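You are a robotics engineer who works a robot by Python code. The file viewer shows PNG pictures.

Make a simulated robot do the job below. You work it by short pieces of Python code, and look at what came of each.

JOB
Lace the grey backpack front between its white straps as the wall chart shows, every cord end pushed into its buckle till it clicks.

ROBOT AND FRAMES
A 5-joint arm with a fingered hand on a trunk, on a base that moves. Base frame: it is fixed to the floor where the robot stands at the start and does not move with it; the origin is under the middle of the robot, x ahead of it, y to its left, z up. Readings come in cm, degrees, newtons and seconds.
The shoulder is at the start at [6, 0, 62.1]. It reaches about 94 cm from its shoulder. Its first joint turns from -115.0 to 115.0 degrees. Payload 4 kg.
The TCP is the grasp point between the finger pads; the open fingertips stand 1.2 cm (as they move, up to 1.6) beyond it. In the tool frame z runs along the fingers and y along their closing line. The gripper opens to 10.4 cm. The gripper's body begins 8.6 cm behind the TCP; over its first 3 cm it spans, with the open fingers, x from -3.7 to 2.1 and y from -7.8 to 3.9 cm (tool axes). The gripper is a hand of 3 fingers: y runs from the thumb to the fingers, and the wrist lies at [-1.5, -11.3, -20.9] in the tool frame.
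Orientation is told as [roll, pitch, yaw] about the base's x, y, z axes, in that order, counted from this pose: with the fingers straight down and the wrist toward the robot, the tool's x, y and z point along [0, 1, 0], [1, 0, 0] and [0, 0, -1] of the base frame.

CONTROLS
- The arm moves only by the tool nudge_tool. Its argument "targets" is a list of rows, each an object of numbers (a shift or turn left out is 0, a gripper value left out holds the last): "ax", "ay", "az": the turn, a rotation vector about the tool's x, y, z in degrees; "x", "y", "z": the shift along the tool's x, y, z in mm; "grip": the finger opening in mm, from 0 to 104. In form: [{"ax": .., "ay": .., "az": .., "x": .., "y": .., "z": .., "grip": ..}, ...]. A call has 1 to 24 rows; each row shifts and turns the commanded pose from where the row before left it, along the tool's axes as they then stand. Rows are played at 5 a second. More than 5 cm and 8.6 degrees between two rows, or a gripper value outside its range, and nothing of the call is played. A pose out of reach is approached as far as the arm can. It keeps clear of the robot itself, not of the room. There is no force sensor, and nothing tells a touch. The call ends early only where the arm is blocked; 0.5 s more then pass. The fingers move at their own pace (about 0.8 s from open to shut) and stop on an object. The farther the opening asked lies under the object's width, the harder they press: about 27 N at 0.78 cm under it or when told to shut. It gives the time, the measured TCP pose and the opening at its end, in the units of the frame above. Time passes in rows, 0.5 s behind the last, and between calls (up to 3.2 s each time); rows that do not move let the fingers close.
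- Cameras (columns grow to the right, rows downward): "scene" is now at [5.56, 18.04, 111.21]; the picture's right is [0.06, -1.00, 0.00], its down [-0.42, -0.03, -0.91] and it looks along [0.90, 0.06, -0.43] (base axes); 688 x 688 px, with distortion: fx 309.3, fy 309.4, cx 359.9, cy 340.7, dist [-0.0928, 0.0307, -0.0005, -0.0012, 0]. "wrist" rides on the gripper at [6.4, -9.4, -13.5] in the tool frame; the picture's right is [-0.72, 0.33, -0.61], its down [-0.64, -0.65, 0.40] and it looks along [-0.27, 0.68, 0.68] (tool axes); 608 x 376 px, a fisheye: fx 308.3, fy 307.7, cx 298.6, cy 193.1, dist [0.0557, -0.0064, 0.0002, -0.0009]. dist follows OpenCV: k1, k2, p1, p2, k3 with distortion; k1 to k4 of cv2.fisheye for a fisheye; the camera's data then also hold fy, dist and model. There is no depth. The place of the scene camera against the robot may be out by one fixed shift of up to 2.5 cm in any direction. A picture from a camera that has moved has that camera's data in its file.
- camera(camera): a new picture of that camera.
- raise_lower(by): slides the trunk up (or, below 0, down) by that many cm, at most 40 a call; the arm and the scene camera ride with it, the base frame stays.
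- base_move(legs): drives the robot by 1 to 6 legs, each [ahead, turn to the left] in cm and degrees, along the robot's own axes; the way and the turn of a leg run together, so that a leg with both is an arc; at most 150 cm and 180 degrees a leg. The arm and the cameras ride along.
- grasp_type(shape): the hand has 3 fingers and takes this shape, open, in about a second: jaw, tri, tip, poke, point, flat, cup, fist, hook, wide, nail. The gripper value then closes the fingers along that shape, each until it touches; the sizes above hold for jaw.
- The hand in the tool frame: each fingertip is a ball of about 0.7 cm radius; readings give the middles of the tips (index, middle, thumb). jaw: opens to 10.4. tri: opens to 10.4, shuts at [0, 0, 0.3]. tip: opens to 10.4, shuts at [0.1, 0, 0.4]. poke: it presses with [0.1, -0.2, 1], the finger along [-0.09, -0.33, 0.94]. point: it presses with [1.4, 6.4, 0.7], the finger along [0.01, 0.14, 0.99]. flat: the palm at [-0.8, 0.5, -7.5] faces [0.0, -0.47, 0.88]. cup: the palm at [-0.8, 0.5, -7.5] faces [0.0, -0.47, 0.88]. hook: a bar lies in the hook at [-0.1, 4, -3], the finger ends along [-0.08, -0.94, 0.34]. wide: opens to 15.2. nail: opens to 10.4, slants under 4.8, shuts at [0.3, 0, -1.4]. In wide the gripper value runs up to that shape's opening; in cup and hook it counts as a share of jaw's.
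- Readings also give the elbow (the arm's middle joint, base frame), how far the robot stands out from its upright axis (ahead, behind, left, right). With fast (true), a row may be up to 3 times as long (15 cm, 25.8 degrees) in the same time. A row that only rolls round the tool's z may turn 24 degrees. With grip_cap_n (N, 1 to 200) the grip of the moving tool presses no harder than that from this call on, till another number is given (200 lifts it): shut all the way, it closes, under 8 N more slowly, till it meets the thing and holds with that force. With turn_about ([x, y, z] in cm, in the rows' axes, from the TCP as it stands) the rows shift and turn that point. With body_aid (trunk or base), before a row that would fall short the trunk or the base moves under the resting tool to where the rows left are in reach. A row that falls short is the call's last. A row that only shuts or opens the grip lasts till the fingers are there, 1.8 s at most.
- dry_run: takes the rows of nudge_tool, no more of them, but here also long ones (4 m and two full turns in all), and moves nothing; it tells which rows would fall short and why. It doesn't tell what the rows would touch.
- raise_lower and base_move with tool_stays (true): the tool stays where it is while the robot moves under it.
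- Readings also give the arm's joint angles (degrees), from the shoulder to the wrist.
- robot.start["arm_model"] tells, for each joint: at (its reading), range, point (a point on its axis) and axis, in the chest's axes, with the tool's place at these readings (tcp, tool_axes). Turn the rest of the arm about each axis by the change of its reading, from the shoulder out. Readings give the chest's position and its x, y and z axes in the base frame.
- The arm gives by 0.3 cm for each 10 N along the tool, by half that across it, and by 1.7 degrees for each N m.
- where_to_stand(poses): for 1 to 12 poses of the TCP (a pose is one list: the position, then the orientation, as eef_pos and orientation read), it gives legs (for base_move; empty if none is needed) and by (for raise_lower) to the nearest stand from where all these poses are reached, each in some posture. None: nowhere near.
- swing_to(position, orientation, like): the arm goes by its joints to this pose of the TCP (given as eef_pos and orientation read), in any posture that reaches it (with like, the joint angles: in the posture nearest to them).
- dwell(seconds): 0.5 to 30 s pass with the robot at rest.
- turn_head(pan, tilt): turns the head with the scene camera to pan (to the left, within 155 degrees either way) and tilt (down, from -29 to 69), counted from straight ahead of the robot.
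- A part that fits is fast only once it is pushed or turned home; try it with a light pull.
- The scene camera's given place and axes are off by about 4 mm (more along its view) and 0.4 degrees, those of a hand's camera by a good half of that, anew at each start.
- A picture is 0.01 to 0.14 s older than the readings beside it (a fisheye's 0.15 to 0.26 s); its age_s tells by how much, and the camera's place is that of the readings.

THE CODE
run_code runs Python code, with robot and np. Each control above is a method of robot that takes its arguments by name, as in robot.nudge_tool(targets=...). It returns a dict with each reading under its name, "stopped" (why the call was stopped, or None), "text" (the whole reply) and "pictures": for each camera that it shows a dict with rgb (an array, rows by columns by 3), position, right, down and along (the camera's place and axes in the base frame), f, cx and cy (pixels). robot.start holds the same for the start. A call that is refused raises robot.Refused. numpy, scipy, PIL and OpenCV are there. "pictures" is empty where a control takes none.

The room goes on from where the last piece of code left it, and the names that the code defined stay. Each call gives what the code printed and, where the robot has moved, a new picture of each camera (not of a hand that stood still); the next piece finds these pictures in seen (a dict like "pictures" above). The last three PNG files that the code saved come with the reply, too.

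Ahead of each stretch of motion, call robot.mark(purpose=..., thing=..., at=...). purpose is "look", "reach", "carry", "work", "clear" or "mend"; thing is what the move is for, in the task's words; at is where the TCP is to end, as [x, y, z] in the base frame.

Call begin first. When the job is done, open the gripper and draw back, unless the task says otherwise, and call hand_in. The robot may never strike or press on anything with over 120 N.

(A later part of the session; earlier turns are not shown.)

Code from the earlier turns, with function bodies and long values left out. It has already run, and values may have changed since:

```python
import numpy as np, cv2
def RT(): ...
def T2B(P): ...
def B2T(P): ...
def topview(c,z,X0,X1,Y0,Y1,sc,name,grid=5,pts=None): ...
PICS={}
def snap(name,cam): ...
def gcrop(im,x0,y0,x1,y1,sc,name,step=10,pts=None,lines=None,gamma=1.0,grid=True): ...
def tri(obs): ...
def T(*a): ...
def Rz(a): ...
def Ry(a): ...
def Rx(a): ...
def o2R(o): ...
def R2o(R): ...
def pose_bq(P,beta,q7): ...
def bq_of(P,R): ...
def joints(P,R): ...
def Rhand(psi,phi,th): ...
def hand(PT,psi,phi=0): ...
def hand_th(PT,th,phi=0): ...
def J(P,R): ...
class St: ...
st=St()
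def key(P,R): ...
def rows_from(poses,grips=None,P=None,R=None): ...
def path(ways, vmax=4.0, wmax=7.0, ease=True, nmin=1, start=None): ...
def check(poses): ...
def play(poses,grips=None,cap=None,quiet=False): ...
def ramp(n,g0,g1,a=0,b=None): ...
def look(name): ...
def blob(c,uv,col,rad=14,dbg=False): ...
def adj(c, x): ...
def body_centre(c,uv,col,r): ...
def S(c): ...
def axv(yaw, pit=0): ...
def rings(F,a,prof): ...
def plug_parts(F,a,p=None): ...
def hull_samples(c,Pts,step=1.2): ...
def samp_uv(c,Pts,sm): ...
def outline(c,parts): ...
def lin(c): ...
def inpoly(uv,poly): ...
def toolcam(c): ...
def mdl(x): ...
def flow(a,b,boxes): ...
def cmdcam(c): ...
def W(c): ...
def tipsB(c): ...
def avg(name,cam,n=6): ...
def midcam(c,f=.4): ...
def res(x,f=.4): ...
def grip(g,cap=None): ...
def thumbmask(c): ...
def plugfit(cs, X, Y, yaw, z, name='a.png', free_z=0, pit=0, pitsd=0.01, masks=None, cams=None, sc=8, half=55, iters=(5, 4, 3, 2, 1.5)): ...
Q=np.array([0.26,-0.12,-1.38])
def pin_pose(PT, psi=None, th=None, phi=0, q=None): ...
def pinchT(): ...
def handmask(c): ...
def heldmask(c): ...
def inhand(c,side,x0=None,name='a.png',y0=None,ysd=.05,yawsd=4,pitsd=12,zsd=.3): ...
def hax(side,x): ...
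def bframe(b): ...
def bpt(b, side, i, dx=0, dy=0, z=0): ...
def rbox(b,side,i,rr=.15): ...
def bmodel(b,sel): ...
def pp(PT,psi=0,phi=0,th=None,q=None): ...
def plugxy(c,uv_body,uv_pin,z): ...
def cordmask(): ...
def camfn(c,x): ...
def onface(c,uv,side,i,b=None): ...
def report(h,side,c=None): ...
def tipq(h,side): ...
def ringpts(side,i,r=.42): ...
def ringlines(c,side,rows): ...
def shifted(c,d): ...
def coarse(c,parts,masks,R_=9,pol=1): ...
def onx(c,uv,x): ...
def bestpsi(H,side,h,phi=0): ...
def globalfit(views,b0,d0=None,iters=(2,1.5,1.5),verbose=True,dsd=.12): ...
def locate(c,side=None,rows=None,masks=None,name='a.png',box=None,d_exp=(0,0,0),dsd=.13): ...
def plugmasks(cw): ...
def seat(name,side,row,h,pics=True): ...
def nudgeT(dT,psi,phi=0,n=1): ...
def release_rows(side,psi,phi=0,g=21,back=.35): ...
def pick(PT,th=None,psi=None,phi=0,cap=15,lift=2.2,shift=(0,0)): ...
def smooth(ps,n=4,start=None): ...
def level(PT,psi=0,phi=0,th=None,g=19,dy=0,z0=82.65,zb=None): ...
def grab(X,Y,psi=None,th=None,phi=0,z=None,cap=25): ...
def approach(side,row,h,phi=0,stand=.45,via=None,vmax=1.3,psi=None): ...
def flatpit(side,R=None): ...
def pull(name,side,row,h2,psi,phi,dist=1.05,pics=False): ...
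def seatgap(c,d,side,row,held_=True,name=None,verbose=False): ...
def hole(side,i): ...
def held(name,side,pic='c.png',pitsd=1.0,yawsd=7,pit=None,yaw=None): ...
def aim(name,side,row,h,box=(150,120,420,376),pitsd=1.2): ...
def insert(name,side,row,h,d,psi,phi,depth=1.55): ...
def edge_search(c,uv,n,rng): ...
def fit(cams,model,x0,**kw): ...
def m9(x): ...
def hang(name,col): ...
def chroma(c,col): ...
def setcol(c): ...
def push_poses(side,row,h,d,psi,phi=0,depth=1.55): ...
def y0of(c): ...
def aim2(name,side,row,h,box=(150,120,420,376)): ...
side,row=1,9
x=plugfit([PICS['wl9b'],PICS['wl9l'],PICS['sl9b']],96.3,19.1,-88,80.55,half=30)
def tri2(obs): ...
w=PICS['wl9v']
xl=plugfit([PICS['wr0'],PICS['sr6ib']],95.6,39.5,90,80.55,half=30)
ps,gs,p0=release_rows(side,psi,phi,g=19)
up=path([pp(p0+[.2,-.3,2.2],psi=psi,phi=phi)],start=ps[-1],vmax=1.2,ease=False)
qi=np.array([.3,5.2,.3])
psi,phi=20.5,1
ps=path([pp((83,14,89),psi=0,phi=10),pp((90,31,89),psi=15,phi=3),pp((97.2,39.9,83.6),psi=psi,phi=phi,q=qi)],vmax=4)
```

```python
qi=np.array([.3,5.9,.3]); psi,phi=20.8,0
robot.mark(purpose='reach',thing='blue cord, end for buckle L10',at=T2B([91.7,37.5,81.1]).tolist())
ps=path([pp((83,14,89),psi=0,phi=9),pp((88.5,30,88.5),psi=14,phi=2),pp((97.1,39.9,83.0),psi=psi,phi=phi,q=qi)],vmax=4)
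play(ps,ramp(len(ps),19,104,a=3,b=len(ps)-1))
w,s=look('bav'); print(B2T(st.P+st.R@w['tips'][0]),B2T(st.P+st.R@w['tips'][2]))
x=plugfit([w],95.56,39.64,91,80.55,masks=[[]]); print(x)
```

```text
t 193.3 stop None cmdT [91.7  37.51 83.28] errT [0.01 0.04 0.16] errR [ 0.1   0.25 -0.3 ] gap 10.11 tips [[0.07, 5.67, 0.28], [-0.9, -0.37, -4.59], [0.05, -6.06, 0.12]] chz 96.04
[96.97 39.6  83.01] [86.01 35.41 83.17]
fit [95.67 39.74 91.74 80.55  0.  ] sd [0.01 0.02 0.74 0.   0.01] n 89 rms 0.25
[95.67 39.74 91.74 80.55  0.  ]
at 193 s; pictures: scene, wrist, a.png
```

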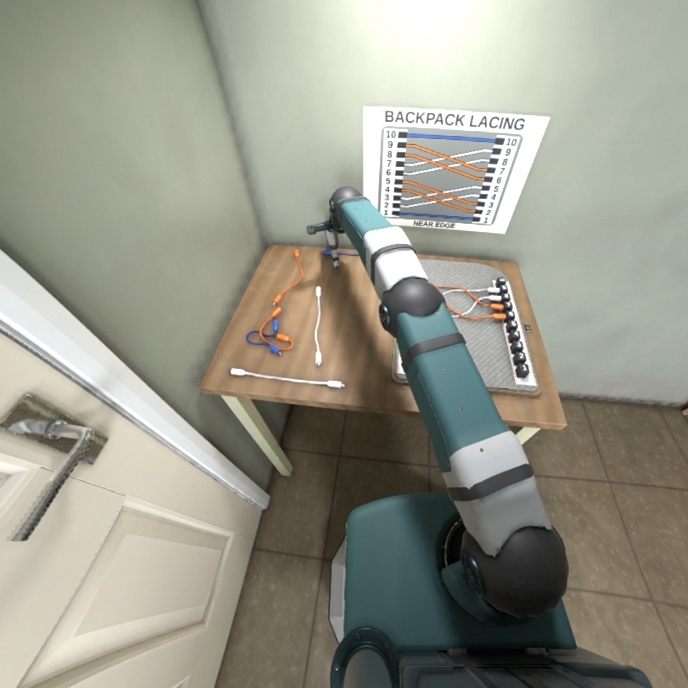

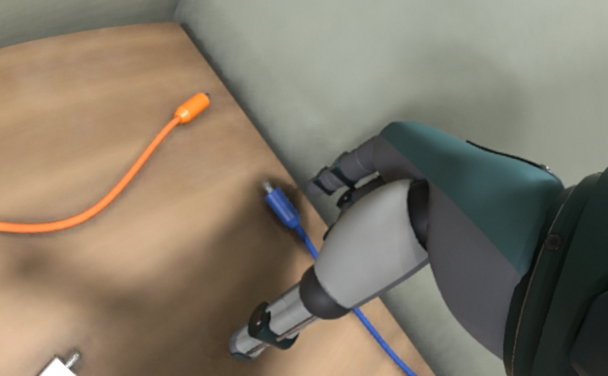

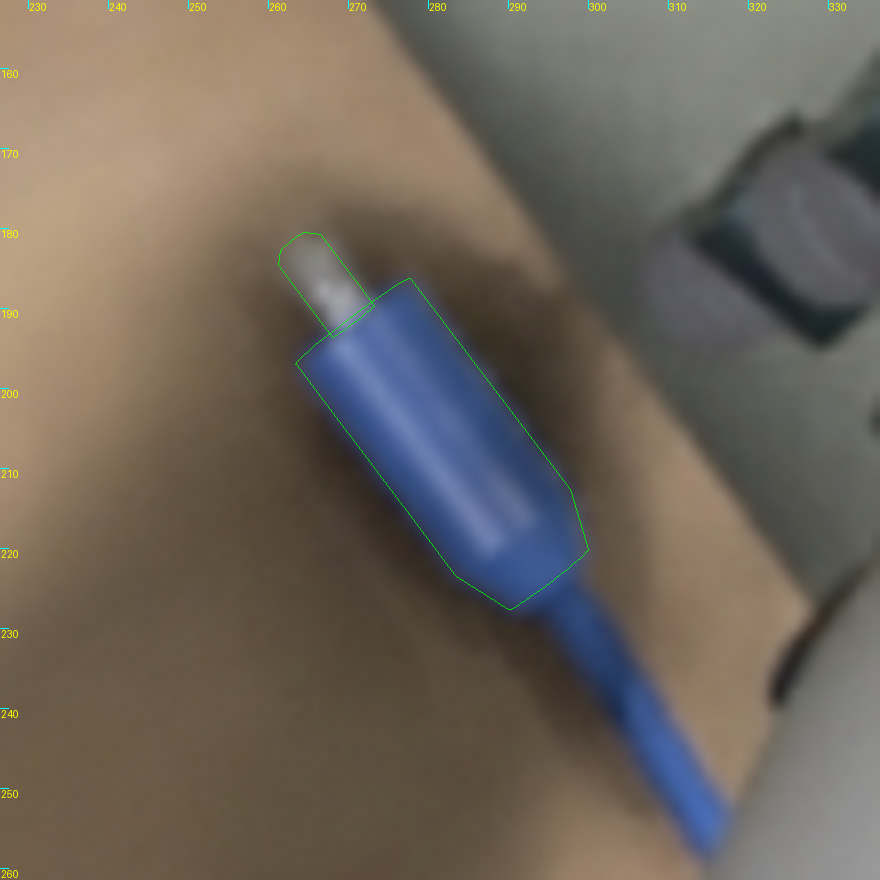

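```python
qi=np.array(w['tips'][0])
robot.mark(purpose='work',thing='blue cord, drawn away from the wall',at=T2B([89.5,36.8,80.9]).tolist())
ps=path([pp((97.35,39.7,81.8),psi=psi,q=qi),pp((97.3,39.7,80.68),psi=psi,q=qi)],vmax=1.2,ease=False)
ps+=path([pp((94.9,39.15,80.66),psi=psi,q=qi)],start=ps[-1],vmax=.8,ease=False)
play(ps)
w,s=look('bar'); x=plugfit([w],93.55,39.2,100,80.55,masks=[[]],iters=(9,7,5,4,3,2,1.5)); print(x)
```

```text
t 195.2 stop None cmdT [89.63 37.06 80.94] errT [ 0.04 -0.15  0.1 ] errR [-0.09  0.07 -0.1 ] gap 10.1 tips [[0.07, 5.67, 0.28], [-0.9, -0.37, -4.59], [0.05, -6.06, 0.12]] chz 96.03
fit [93.66 39.29 86.65 80.55  0.  ] sd [0.01 0.02 1.01 0.   0.01] n 97 rms 0.34
[93.66 39.29 86.65 80.55  0.  ]
at 195 s; pictures: scene, wrist, a.png
```

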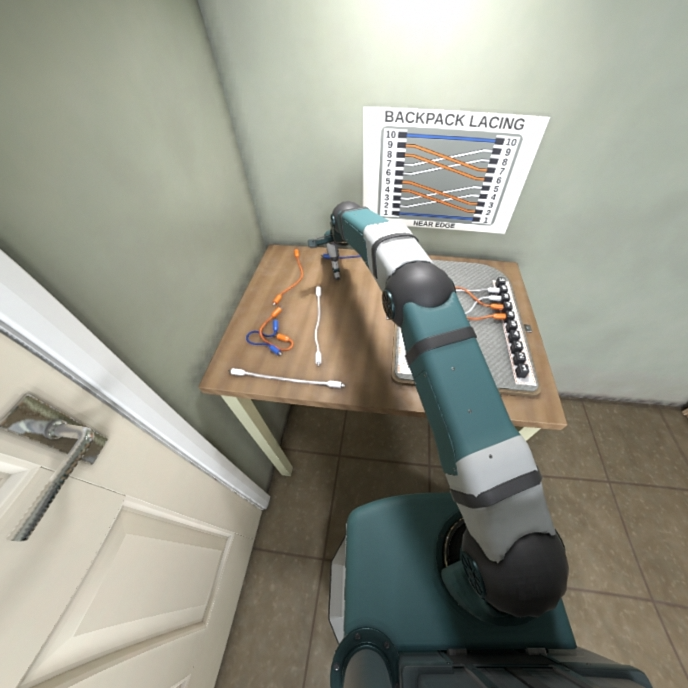

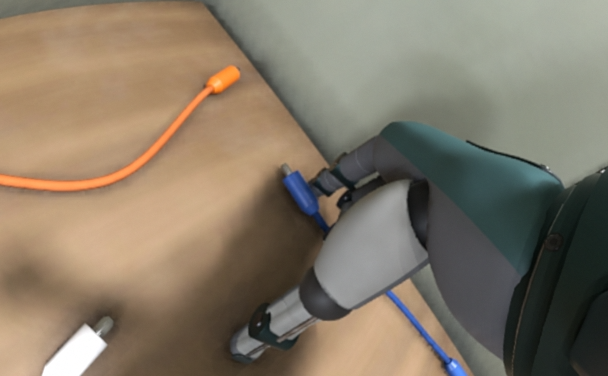

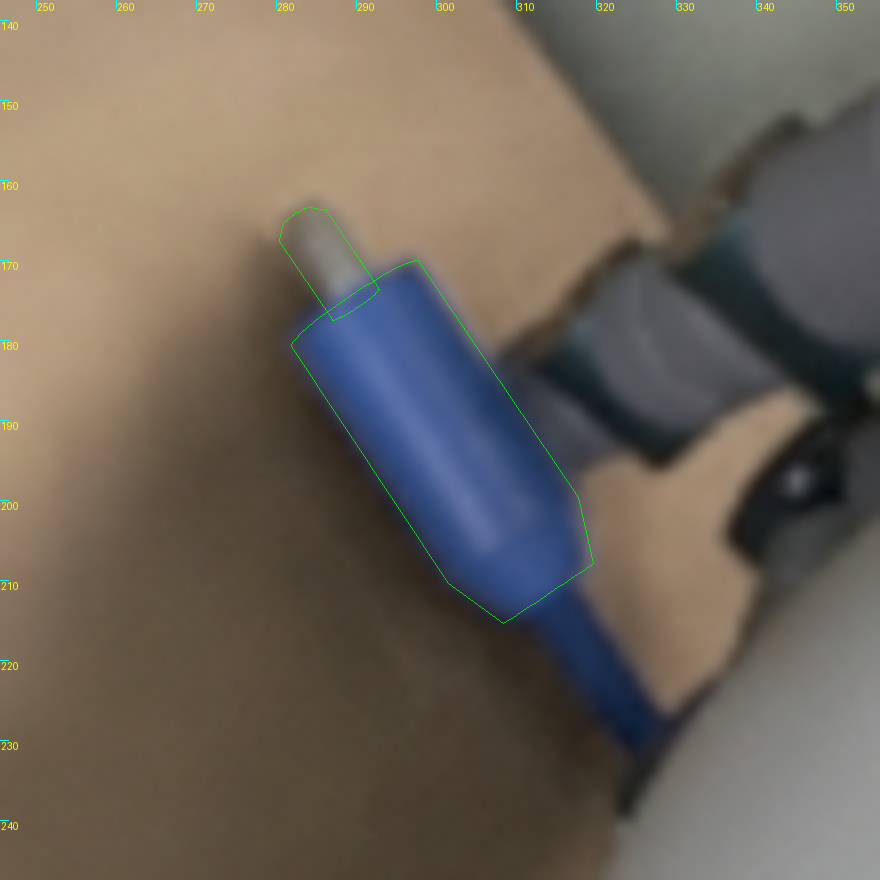

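```python
ps=[pp((95.05,39.55,80.66),psi=psi,q=qi)]
ps+=path([pp((92.7,39.6,80.66),psi=psi,q=qi)],start=ps[-1],vmax=.8,ease=False)
play(ps)
w,s=look('bar2'); x=plugfit([w],91.4,39.3,100,80.55,masks=[[]],iters=(9,7,5,4,3,2,1.5)); print(x)
```

```text
t 198.1 stop None cmdT [87.43 37.5  80.93] errT [ 0.11 -0.    0.22] errR [-0.04 -0.12  0.1 ] gap 10.1 tips [[0.07, 5.67, 0.28], [-0.9, -0.37, -4.59], [0.05, -6.06, 0.12]] chz 96.03
fit [ 91.48  39.01 100.04  80.55  -0.  ] sd [0.01 0.02 0.95 0.   0.01] n 96 rms 0.34
[ 91.48  39.01 100.04  80.55  -0.  ]
at 198 s; pictures: scene, wrist, a.png
```

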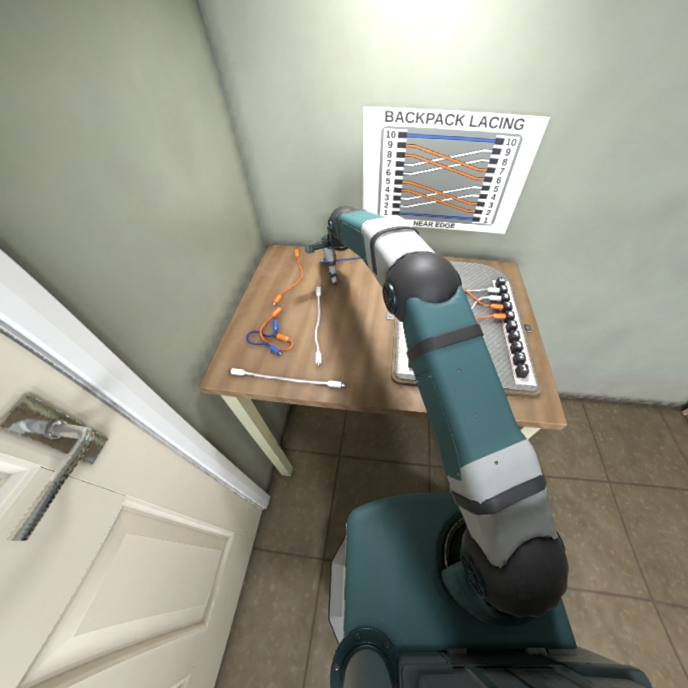

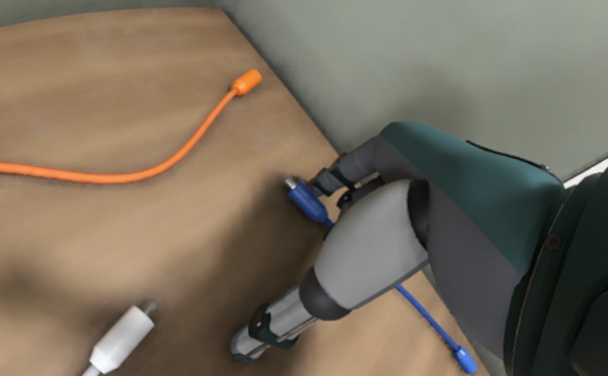

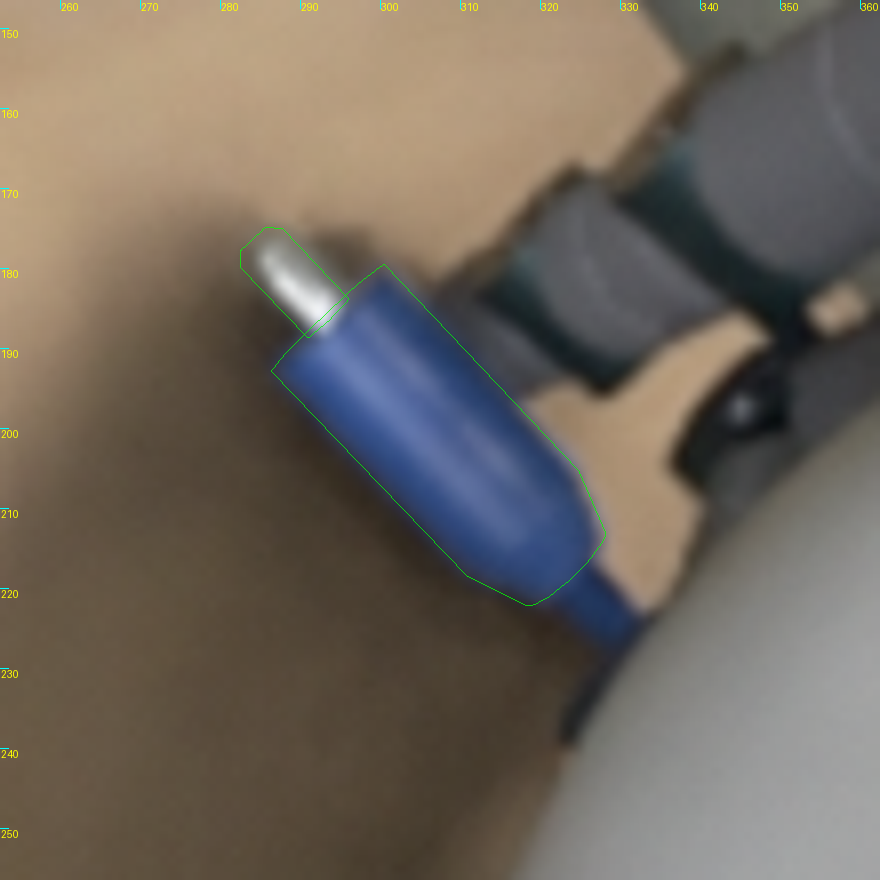

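```python
X,Y=91.55,38.97; psi=19.5
print(pin_pose((X,Y,80.58),psi=psi,phi=-1)[2])
robot.mark(purpose='reach',thing='blue cord, end for buckle L10',at=T2B([X,Y,79.2]).tolist())
a=[pp((93.1,39.7,81.5),psi=20.5,q=qi),pp((93.6,39.8,82.3),psi=20.5,q=qi),pp((89.5,38.3,84.0),psi=20),pp((90.8,38.7,83.8),psi=psi,phi=-.5),pp((X,Y,83.3),psi=psi,phi=-1),pp((X,Y,82.7),psi=psi,phi=-1)]
play(a,[None,None,70,45,25,25])
w,s=look('bav2'); x=plugfit([w],X,Y,100,80.55); print(x)
```

```text
4.6958263503623225
t 200.0 stop None cmdT [91.73 38.88 81.31] errT [-0.04 -0.18 -0.05] errR [-0.03  0.1   0.  ] gap 3.26 tips [[0.18, 2.09, -1.43], [-0.9, -0.37, -4.59], [0.28, -2.35, -1.47]] chz 96.04
fit [ 91.63  39.05 100.91  80.55  -0.  ] sd [0.01 0.02 0.68 0.   0.01] n 80 rms 0.2
[ 91.63  39.05 100.91  80.55  -0.  ]
at 200 s; pictures: scene, wrist, a.png
```

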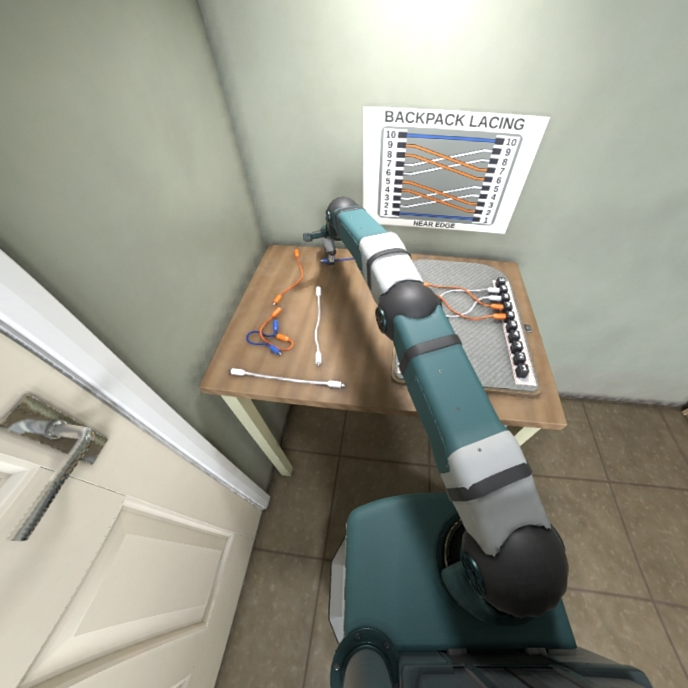

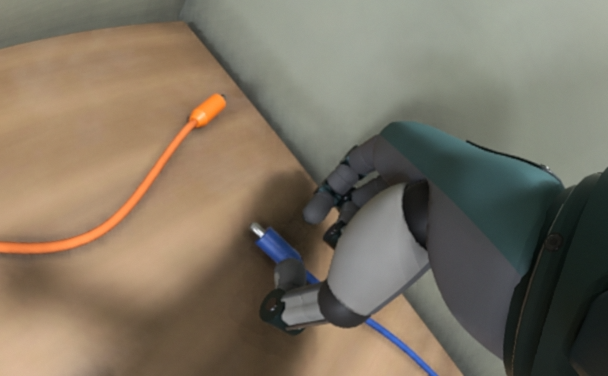

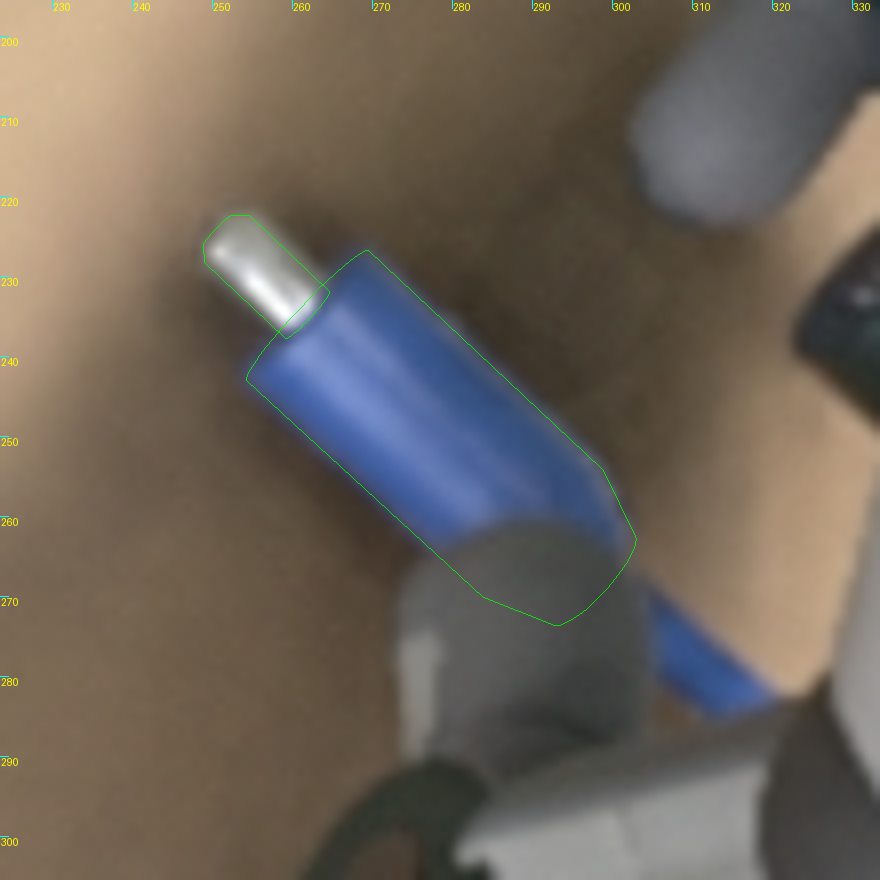

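```python
X,Y=91.6,38.95
ps=path([pp((X,Y,80.58),psi=psi,phi=-1)],vmax=1.2)
play(ps+[ps[-1],ps[-1]],[None]*len(ps)+[0,0],cap=25)
side,row=1,10
h=held('bah',side); print(h,st.pit)
```

```text
t 202.8 stop None cmdT [91.79 38.86 79.19] errT [ 0.1  -0.06  0.16] errR [-0.01  0.1   0.  ] gap 0.69 tips [[0.33, 0.93, -1.43], [-0.82, -0.36, -5.38], [0.17, -1.17, -1.61]] chz 96.04
fit [ 0.36 -0.08 -1.35 -1.82  4.65] sd [0.03 0.04 0.05 0.92 0.95] n 93 rms 0.26
centre [91.6  39.06 80.56] yaw 111.3 pitch -0.0 tip [90.73 41.3  80.56]
[ 0.36 -0.08 -1.35 -1.82  4.65] 4.67462703884046
at 203 s; pictures: scene, wrist, c.png
```

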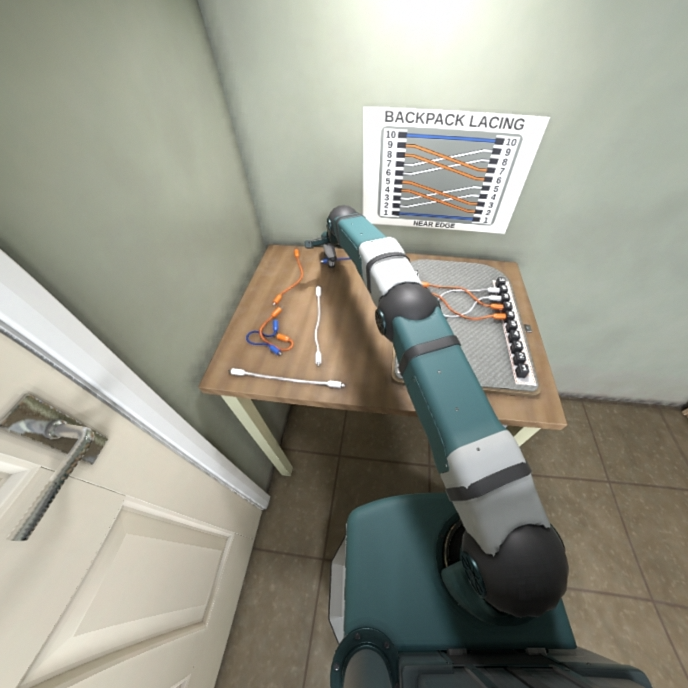

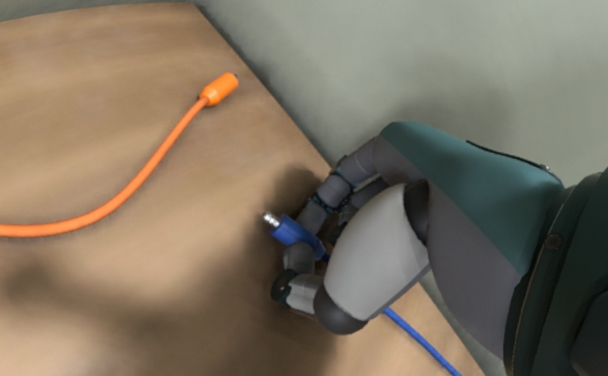

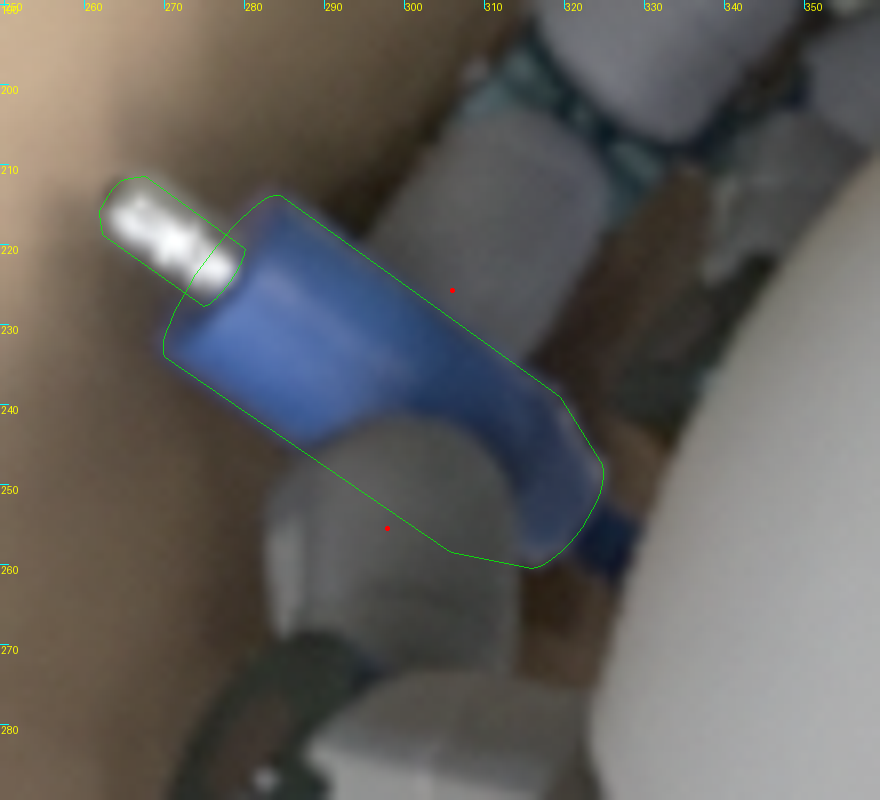

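```python
robot.mark(purpose='carry',thing='blue cord, end for buckle L10',at=T2B([88.5,-6,101]).tolist())
ways=[pp((91.3,37.8,84),th=4,phi=-1),pp((91.3,30.5,94.5),th=4,phi=-2),pp((91.5,22,100.3),th=4,phi=-2),pp((90,19.5,101.0),th=4,phi=-1),pp((89.3,16.5,103.3),th=4),pp((89,11.5,102.5),th=4),pp((88.7,0,102.4),th=4),pp((88.7,-5.8,102.4),th=4)]
ps=path(ways[:3],vmax=3.2,ease=False); ps+=path(ways[3:6],vmax=2.0,start=ps[-1],ease=False); ps+=path(ways[6:],vmax=2.6,start=ps[-1],ease=False)
ps=smooth(ps,2); print(len(ps),check(ps))
play(ps)
c=hang('bad','b'); topview(S(PICS['sbad']),81.5,60,102,-20,30,16,'t.png')
```

```text
24 True
t 208.3 stop None cmdT [ 88.78  -5.99 101.01] errT [ 0.04  0.02 -0.04] errR [ 0.1  -0.02 -0.06] gap 0.67 tips [[0.33, 0.93, -1.43], [-0.78, -0.21, -5.91], [0.42, -1.23, -1.61]] chz 96.04
hanging plug [88.95 -7.05 80.9 ] rel [  0.25  -1.25 -21.5 ]
at 208 s; pictures: scene, wrist, t.png
```

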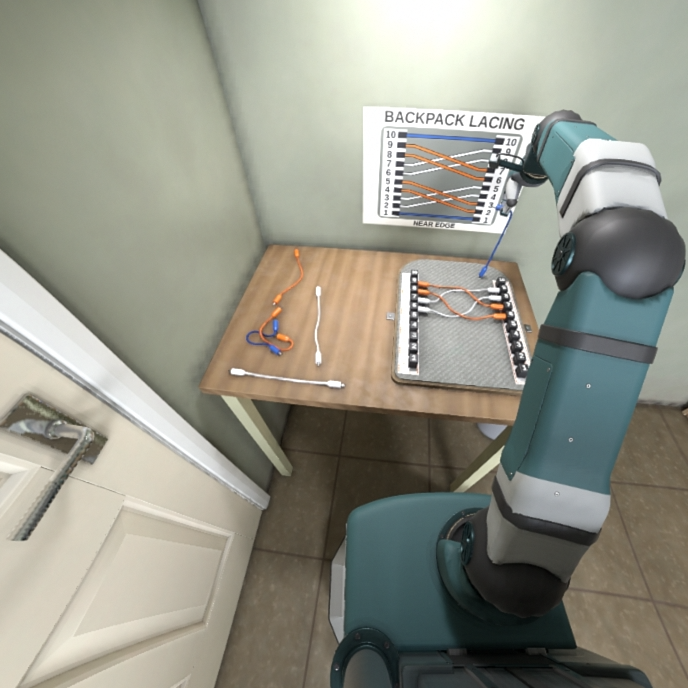

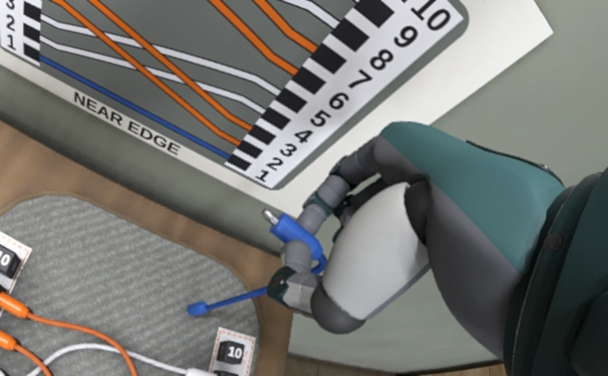

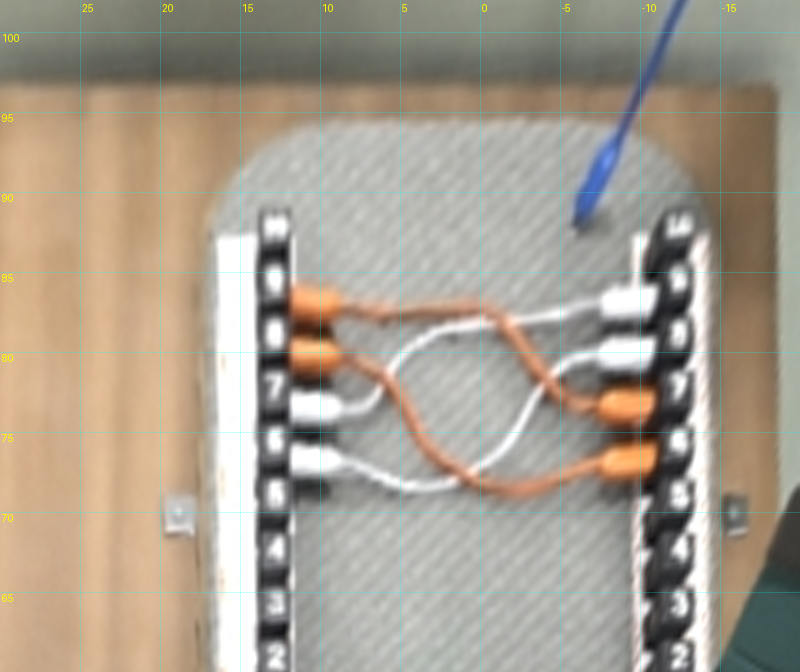

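```python
phi=13; H=hole(side,row); hh=h.copy(); hh[3]=-3.5; hh[4]=4
psi,e=bestpsi(H,side,hh,phi); q=tipq(hh,side); print(psi,e)
robot.mark(purpose='carry',thing='blue cord, end for buckle L10',at=T2B(H+[0,-2.8,-1.3]).tolist())
ways=[pp((88.7,-2.5,102.45),th=4),pp((89,1,101.4),th=4),pp((89.5,6.5,97.8),th=4,phi=1),pp((90,10.5,91.5),th=4,phi=3),pp((89.5,9.8,86.3),psi=psi+2,phi=6),pp(H+[2.0,-1.4,.7],psi=psi,phi=10,q=q),pp(H+[0,-.95,.2],psi=psi,phi=phi,q=q)]
ps=path(ways,vmax=2.5); ps+=[pp(H+[0,-.5,.1],psi=psi,phi=phi,q=q)]; print(len(ps))
play(ps)
h,d,h2=aim2('l10b',side,row,h,box=(150,120,400,376)); topview(S(PICS['sl10b']),81.5,60,102,-20,30,16,'t.png')
```

```text
-3.007678848095572 0.7083030013690266
16
t 212.2 stop None cmdT [84.3   9.01 81.79] errT [-0.01 -0.19  0.03] errR [ 0.05  0.1  -0.  ] gap 0.67 tips [[0.33, 0.93, -1.43], [-0.78, -0.21, -5.91], [0.42, -1.23, -1.61]] chz 96.04
fit [ 0.41 -0.04 -1.24  3.02  3.38] sd [0.03 0.04 0.05 1.13 1.14] n 92 rms 0.34
offset [ 0.03 -0.13 -0.14] sd [0.01 0.01 0.02] n 401 rms 0.25
tip-hole [ 0.33 -0.58 -0.19] yaw err -6.0 pitch -0.4
fit [ 0.31  0.13 -1.04  3.26  4.29] sd [0.04 0.07 0.08 3.24 3.79] n 91 rms 0.26
free-fit tip minus fit tip [ 0.11 -0.09 -0.27]
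at 212 s; pictures: scene, wrist, b.png, a.png, t.png
```

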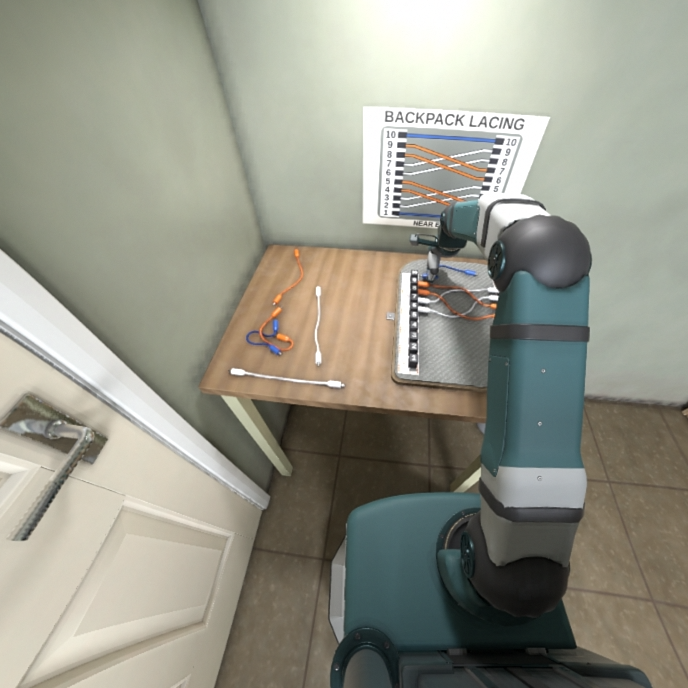

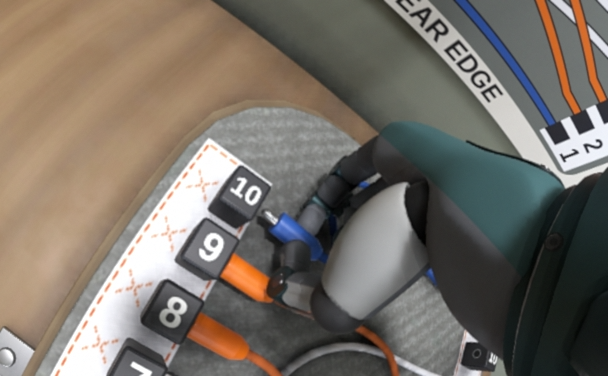

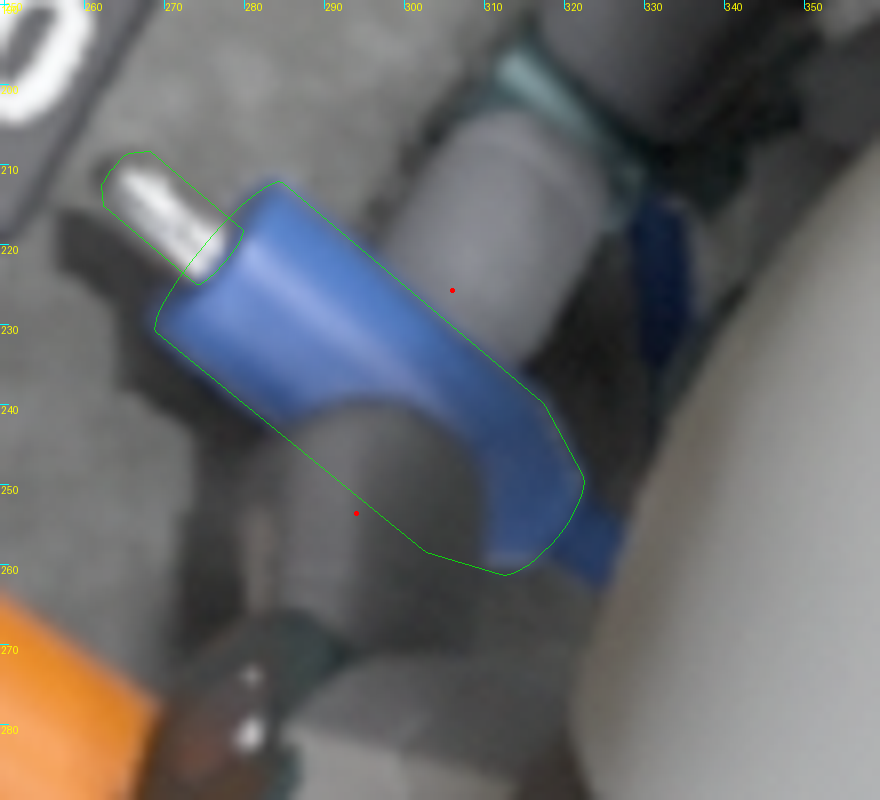

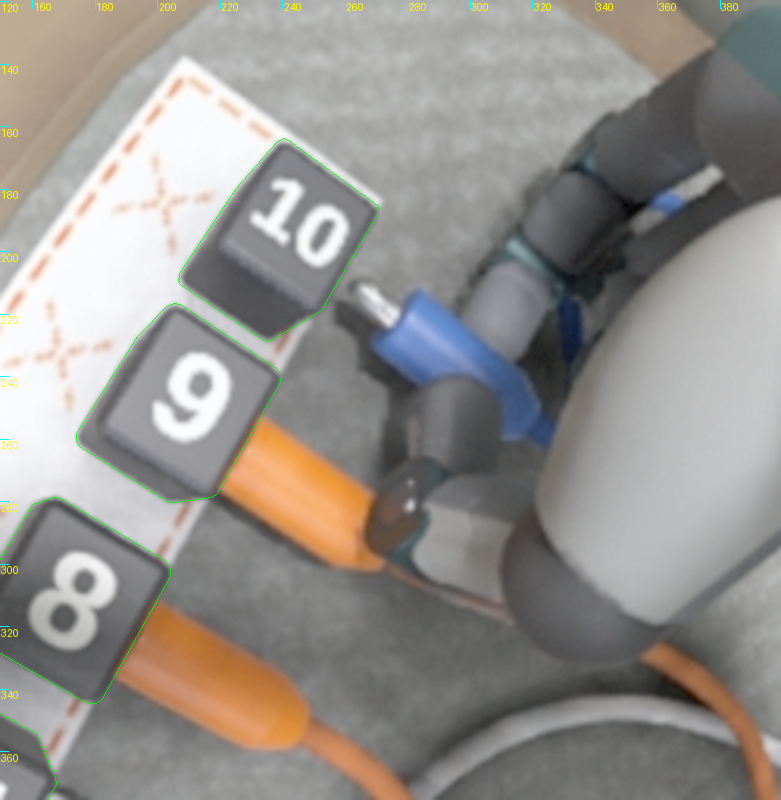

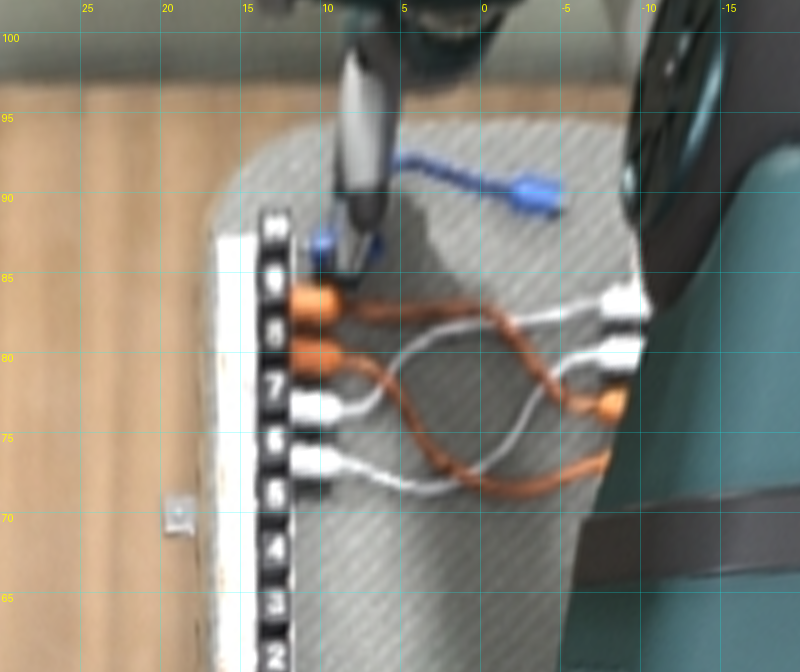

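```python
psi,e=bestpsi(H,side,h,phi); print(psi,e)
ps=push_poses(side,row,h,d,psi,phi)[:2]; play(ps)
h,d,h2=aim2('l10c',side,row,h,box=(150,120,400,376))
```

```text
1.6577883329202114 2.658765558532385
t 213.0 stop None cmdT [84.16  9.13 82.09] errT [ 0.04 -0.04 -0.01] errR [-0.06  0.1  -0.04] gap 0.67 tips [[0.33, 0.93, -1.43], [-0.78, -0.21, -5.91], [0.42, -1.23, -1.61]] chz 96.04
fit [ 0.4  -0.04 -1.23  3.79  3.79] sd [0.03 0.04 0.05 1.15 1.14] n 93 rms 0.35
offset [ 0.06 -0.15 -0.14] sd [0.01 0.01 0.02] n 418 rms 0.25
tip-hole [-0.01 -0.41 -0.02] yaw err -1.5 pitch -3.1
fit [ 0.28  0.19 -0.97  4.9   5.96] sd [0.05 0.07 0.08 3.12 3.58] n 91 rms 0.25
free-fit tip minus fit tip [ 0.19 -0.12 -0.41]
at 213 s; pictures: scene, wrist, b.png, a.png
```

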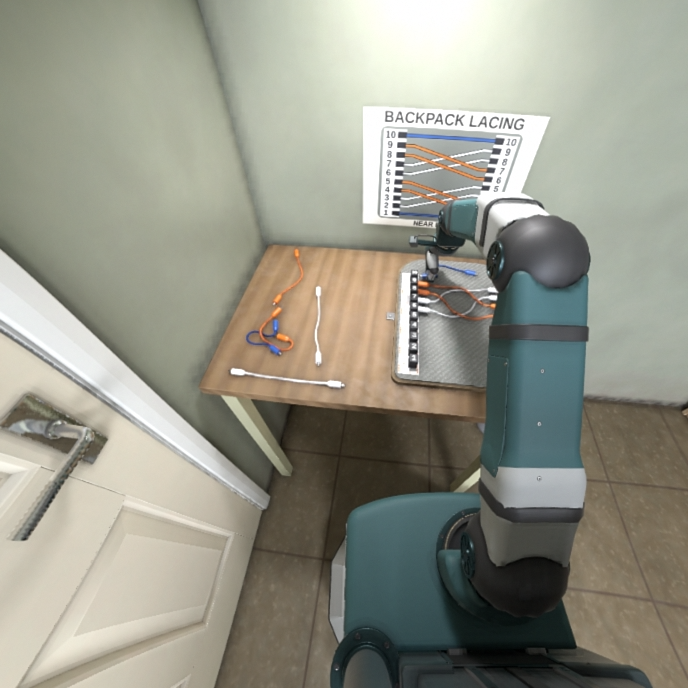

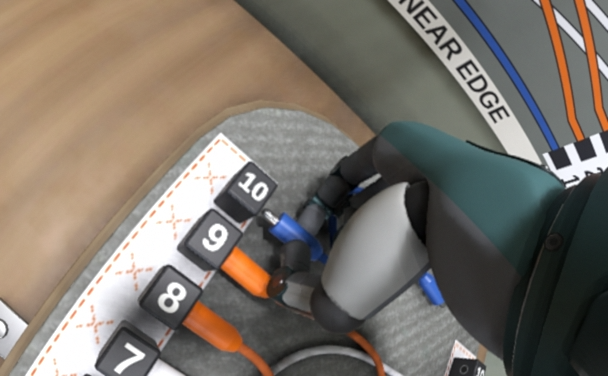

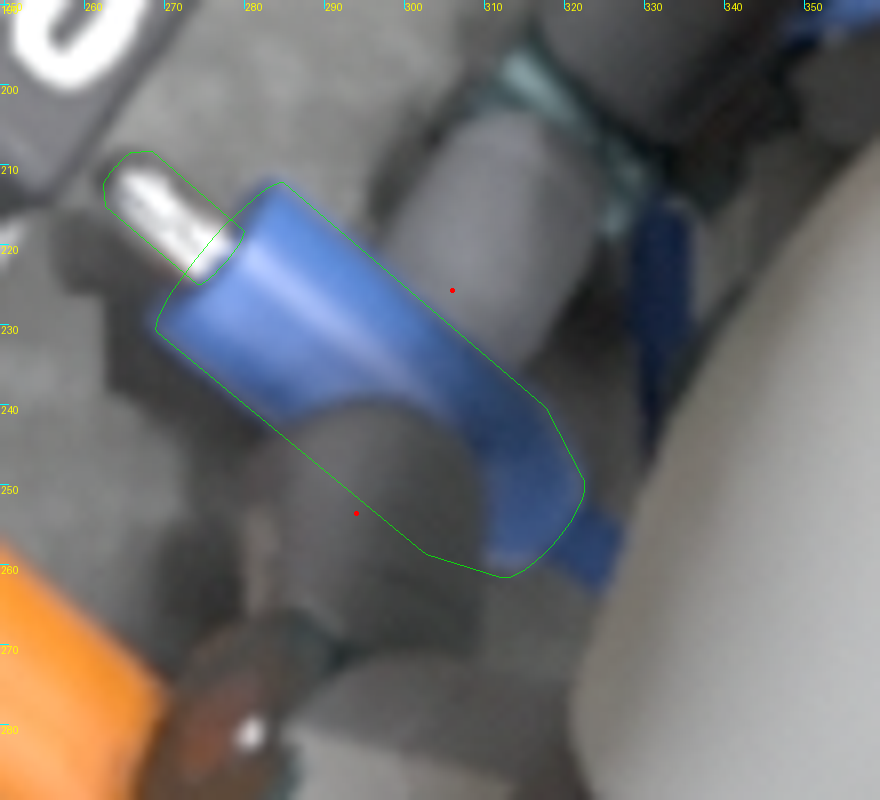

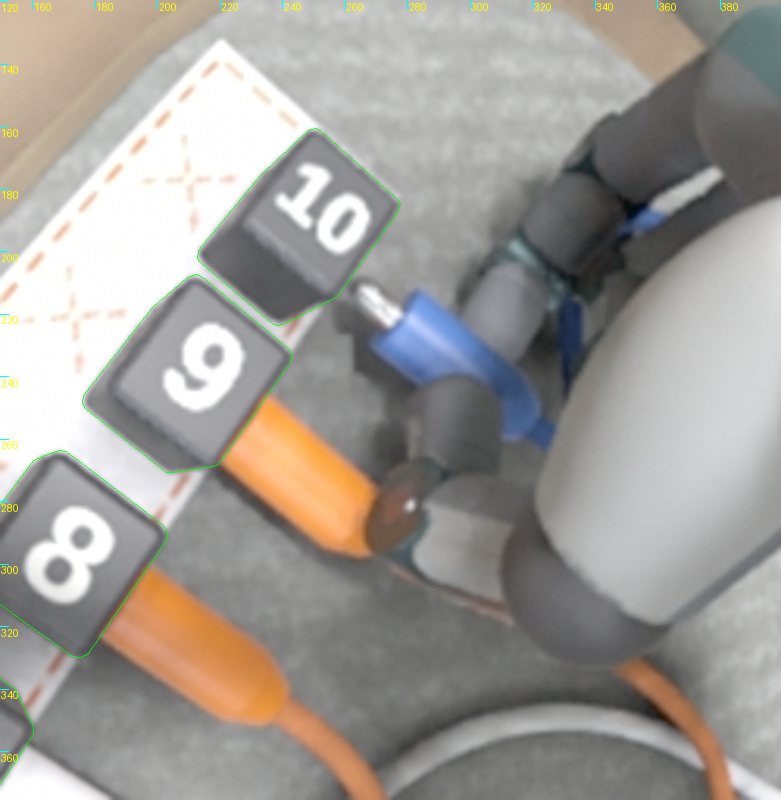

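```python
def insert2(name,side,row,h,d,psi,phi,depth=1.55):
    ps=push_poses(side,row,h,d,psi,phi,depth); t0=np.array(st.last['fingertips']); e0=B2T(np.array(st.last['eef_pos'])-st.P)
    play(ps[:-3],cap=25)
    t1=np.array(st.last['fingertips']); e1=B2T(np.array(st.last['eef_pos'])-st.P)
    w,_=look(name+'m'); hm=inhand(w,side,h,name=None,pitsd=3,yawsd=6,zsd=1,y0=h[1]); dm=locate(w,side=side,name=None,dsd=.2,d_exp=(0,-side*.2,0))
    tip=B2T(st.P+st.R@tipq(hm,side))+dm-hole(side,row); print('half way: tip',tip)
    if tip[1]*side<.17: print('STALLED?'); return False
    play(ps[-3:],cap=25)
    w,_=look(name+'a'); d2=locate(w,side=side,name=None,dsd=.2,d_exp=(0,-side*.3,0)); g=seatgap(w,d2,side,row,name='a.png'); print('pushed: gap',g)
    if abs(g[0])>.14 or abs(g[1])>.2: print('NOT SEATED?'); return False
    return pull(name,side,row,psi,phi,depth)
def pull(name,side,row,psi,phi,depth=1.55):
    play(nudgeT([0,-side*(depth-.5),0],psi,phi,n=3),cap=5)
    w,_=look(name+'b'); d3=locate(w,side=side,name=None,dsd=.2,d_exp=(0,side*.3,0)); g=seatgap(w,d3,side,row,name='b.png'); print('pulled: gap',g,'hand held back by %.2f'%(d3[1]*side))
    return abs(g[0])<.18
robot.mark(purpose='work',thing='blue cord end into buckle L10',at=T2B(H+[0,-1.5,-1.3]).tolist())
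ok=insert2('l10i',side,row,h,d,psi,phi); print(ok)
```

```text
t 214.2 stop None cmdT [84.18 10.05 82.05] errT [-0.05 -0.21  0.19] errR [ 0.05  0.   -0.17] gap 0.67 tips [[0.33, 0.93, -1.43], [-0.78, -0.21, -5.91], [0.3, -1.19, -1.59]] chz 96.04
fit [ 0.26  0.02 -1.19  3.54  3.04] sd [0.03 0.04 0.05 2.02 2.27] n 92 rms 0.33
offset [ 0.1  -0.32 -0.08] sd [0.01 0.01 0.02] n 405 rms 0.19
half way: tip [ 0.1   0.19 -0.01]
t 215.1 stop None cmdT [84.22 10.96 81.96] errT [ 0.09 -0.51 -0.05] errR [ 0.17  0.   -0.4 ] gap 0.67 tips [[0.33, 0.93, -1.43], [-0.78, -0.21, -5.91], [0.08, -1.26, -1.57]] chz 95.88
offset [ 0.15 -0.49 -0.1 ] sd [0.01 0.01 0.02] n 403 rms 0.28
pushed: gap [0.07 0.1  0.03]
t 216.2 stop None cmdT [84.22  9.9  81.96] errT [0.17 0.2  0.05] errR [ 0.12  0.   -0.18] gap 0.7 tips [[0.28, 0.9, -1.4], [-0.78, -0.21, -5.91], [0.4, -1.29, -1.46]] chz 95.93
offset [ 0.11  0.35 -0.07] sd [0.01 0.01 0.02] n 405 rms 0.19
pulled: gap [ 0.05  0.02 -0.  ] hand held back by 0.35
True
at 216 s; pictures: scene, wrist, a.png, b.png
```

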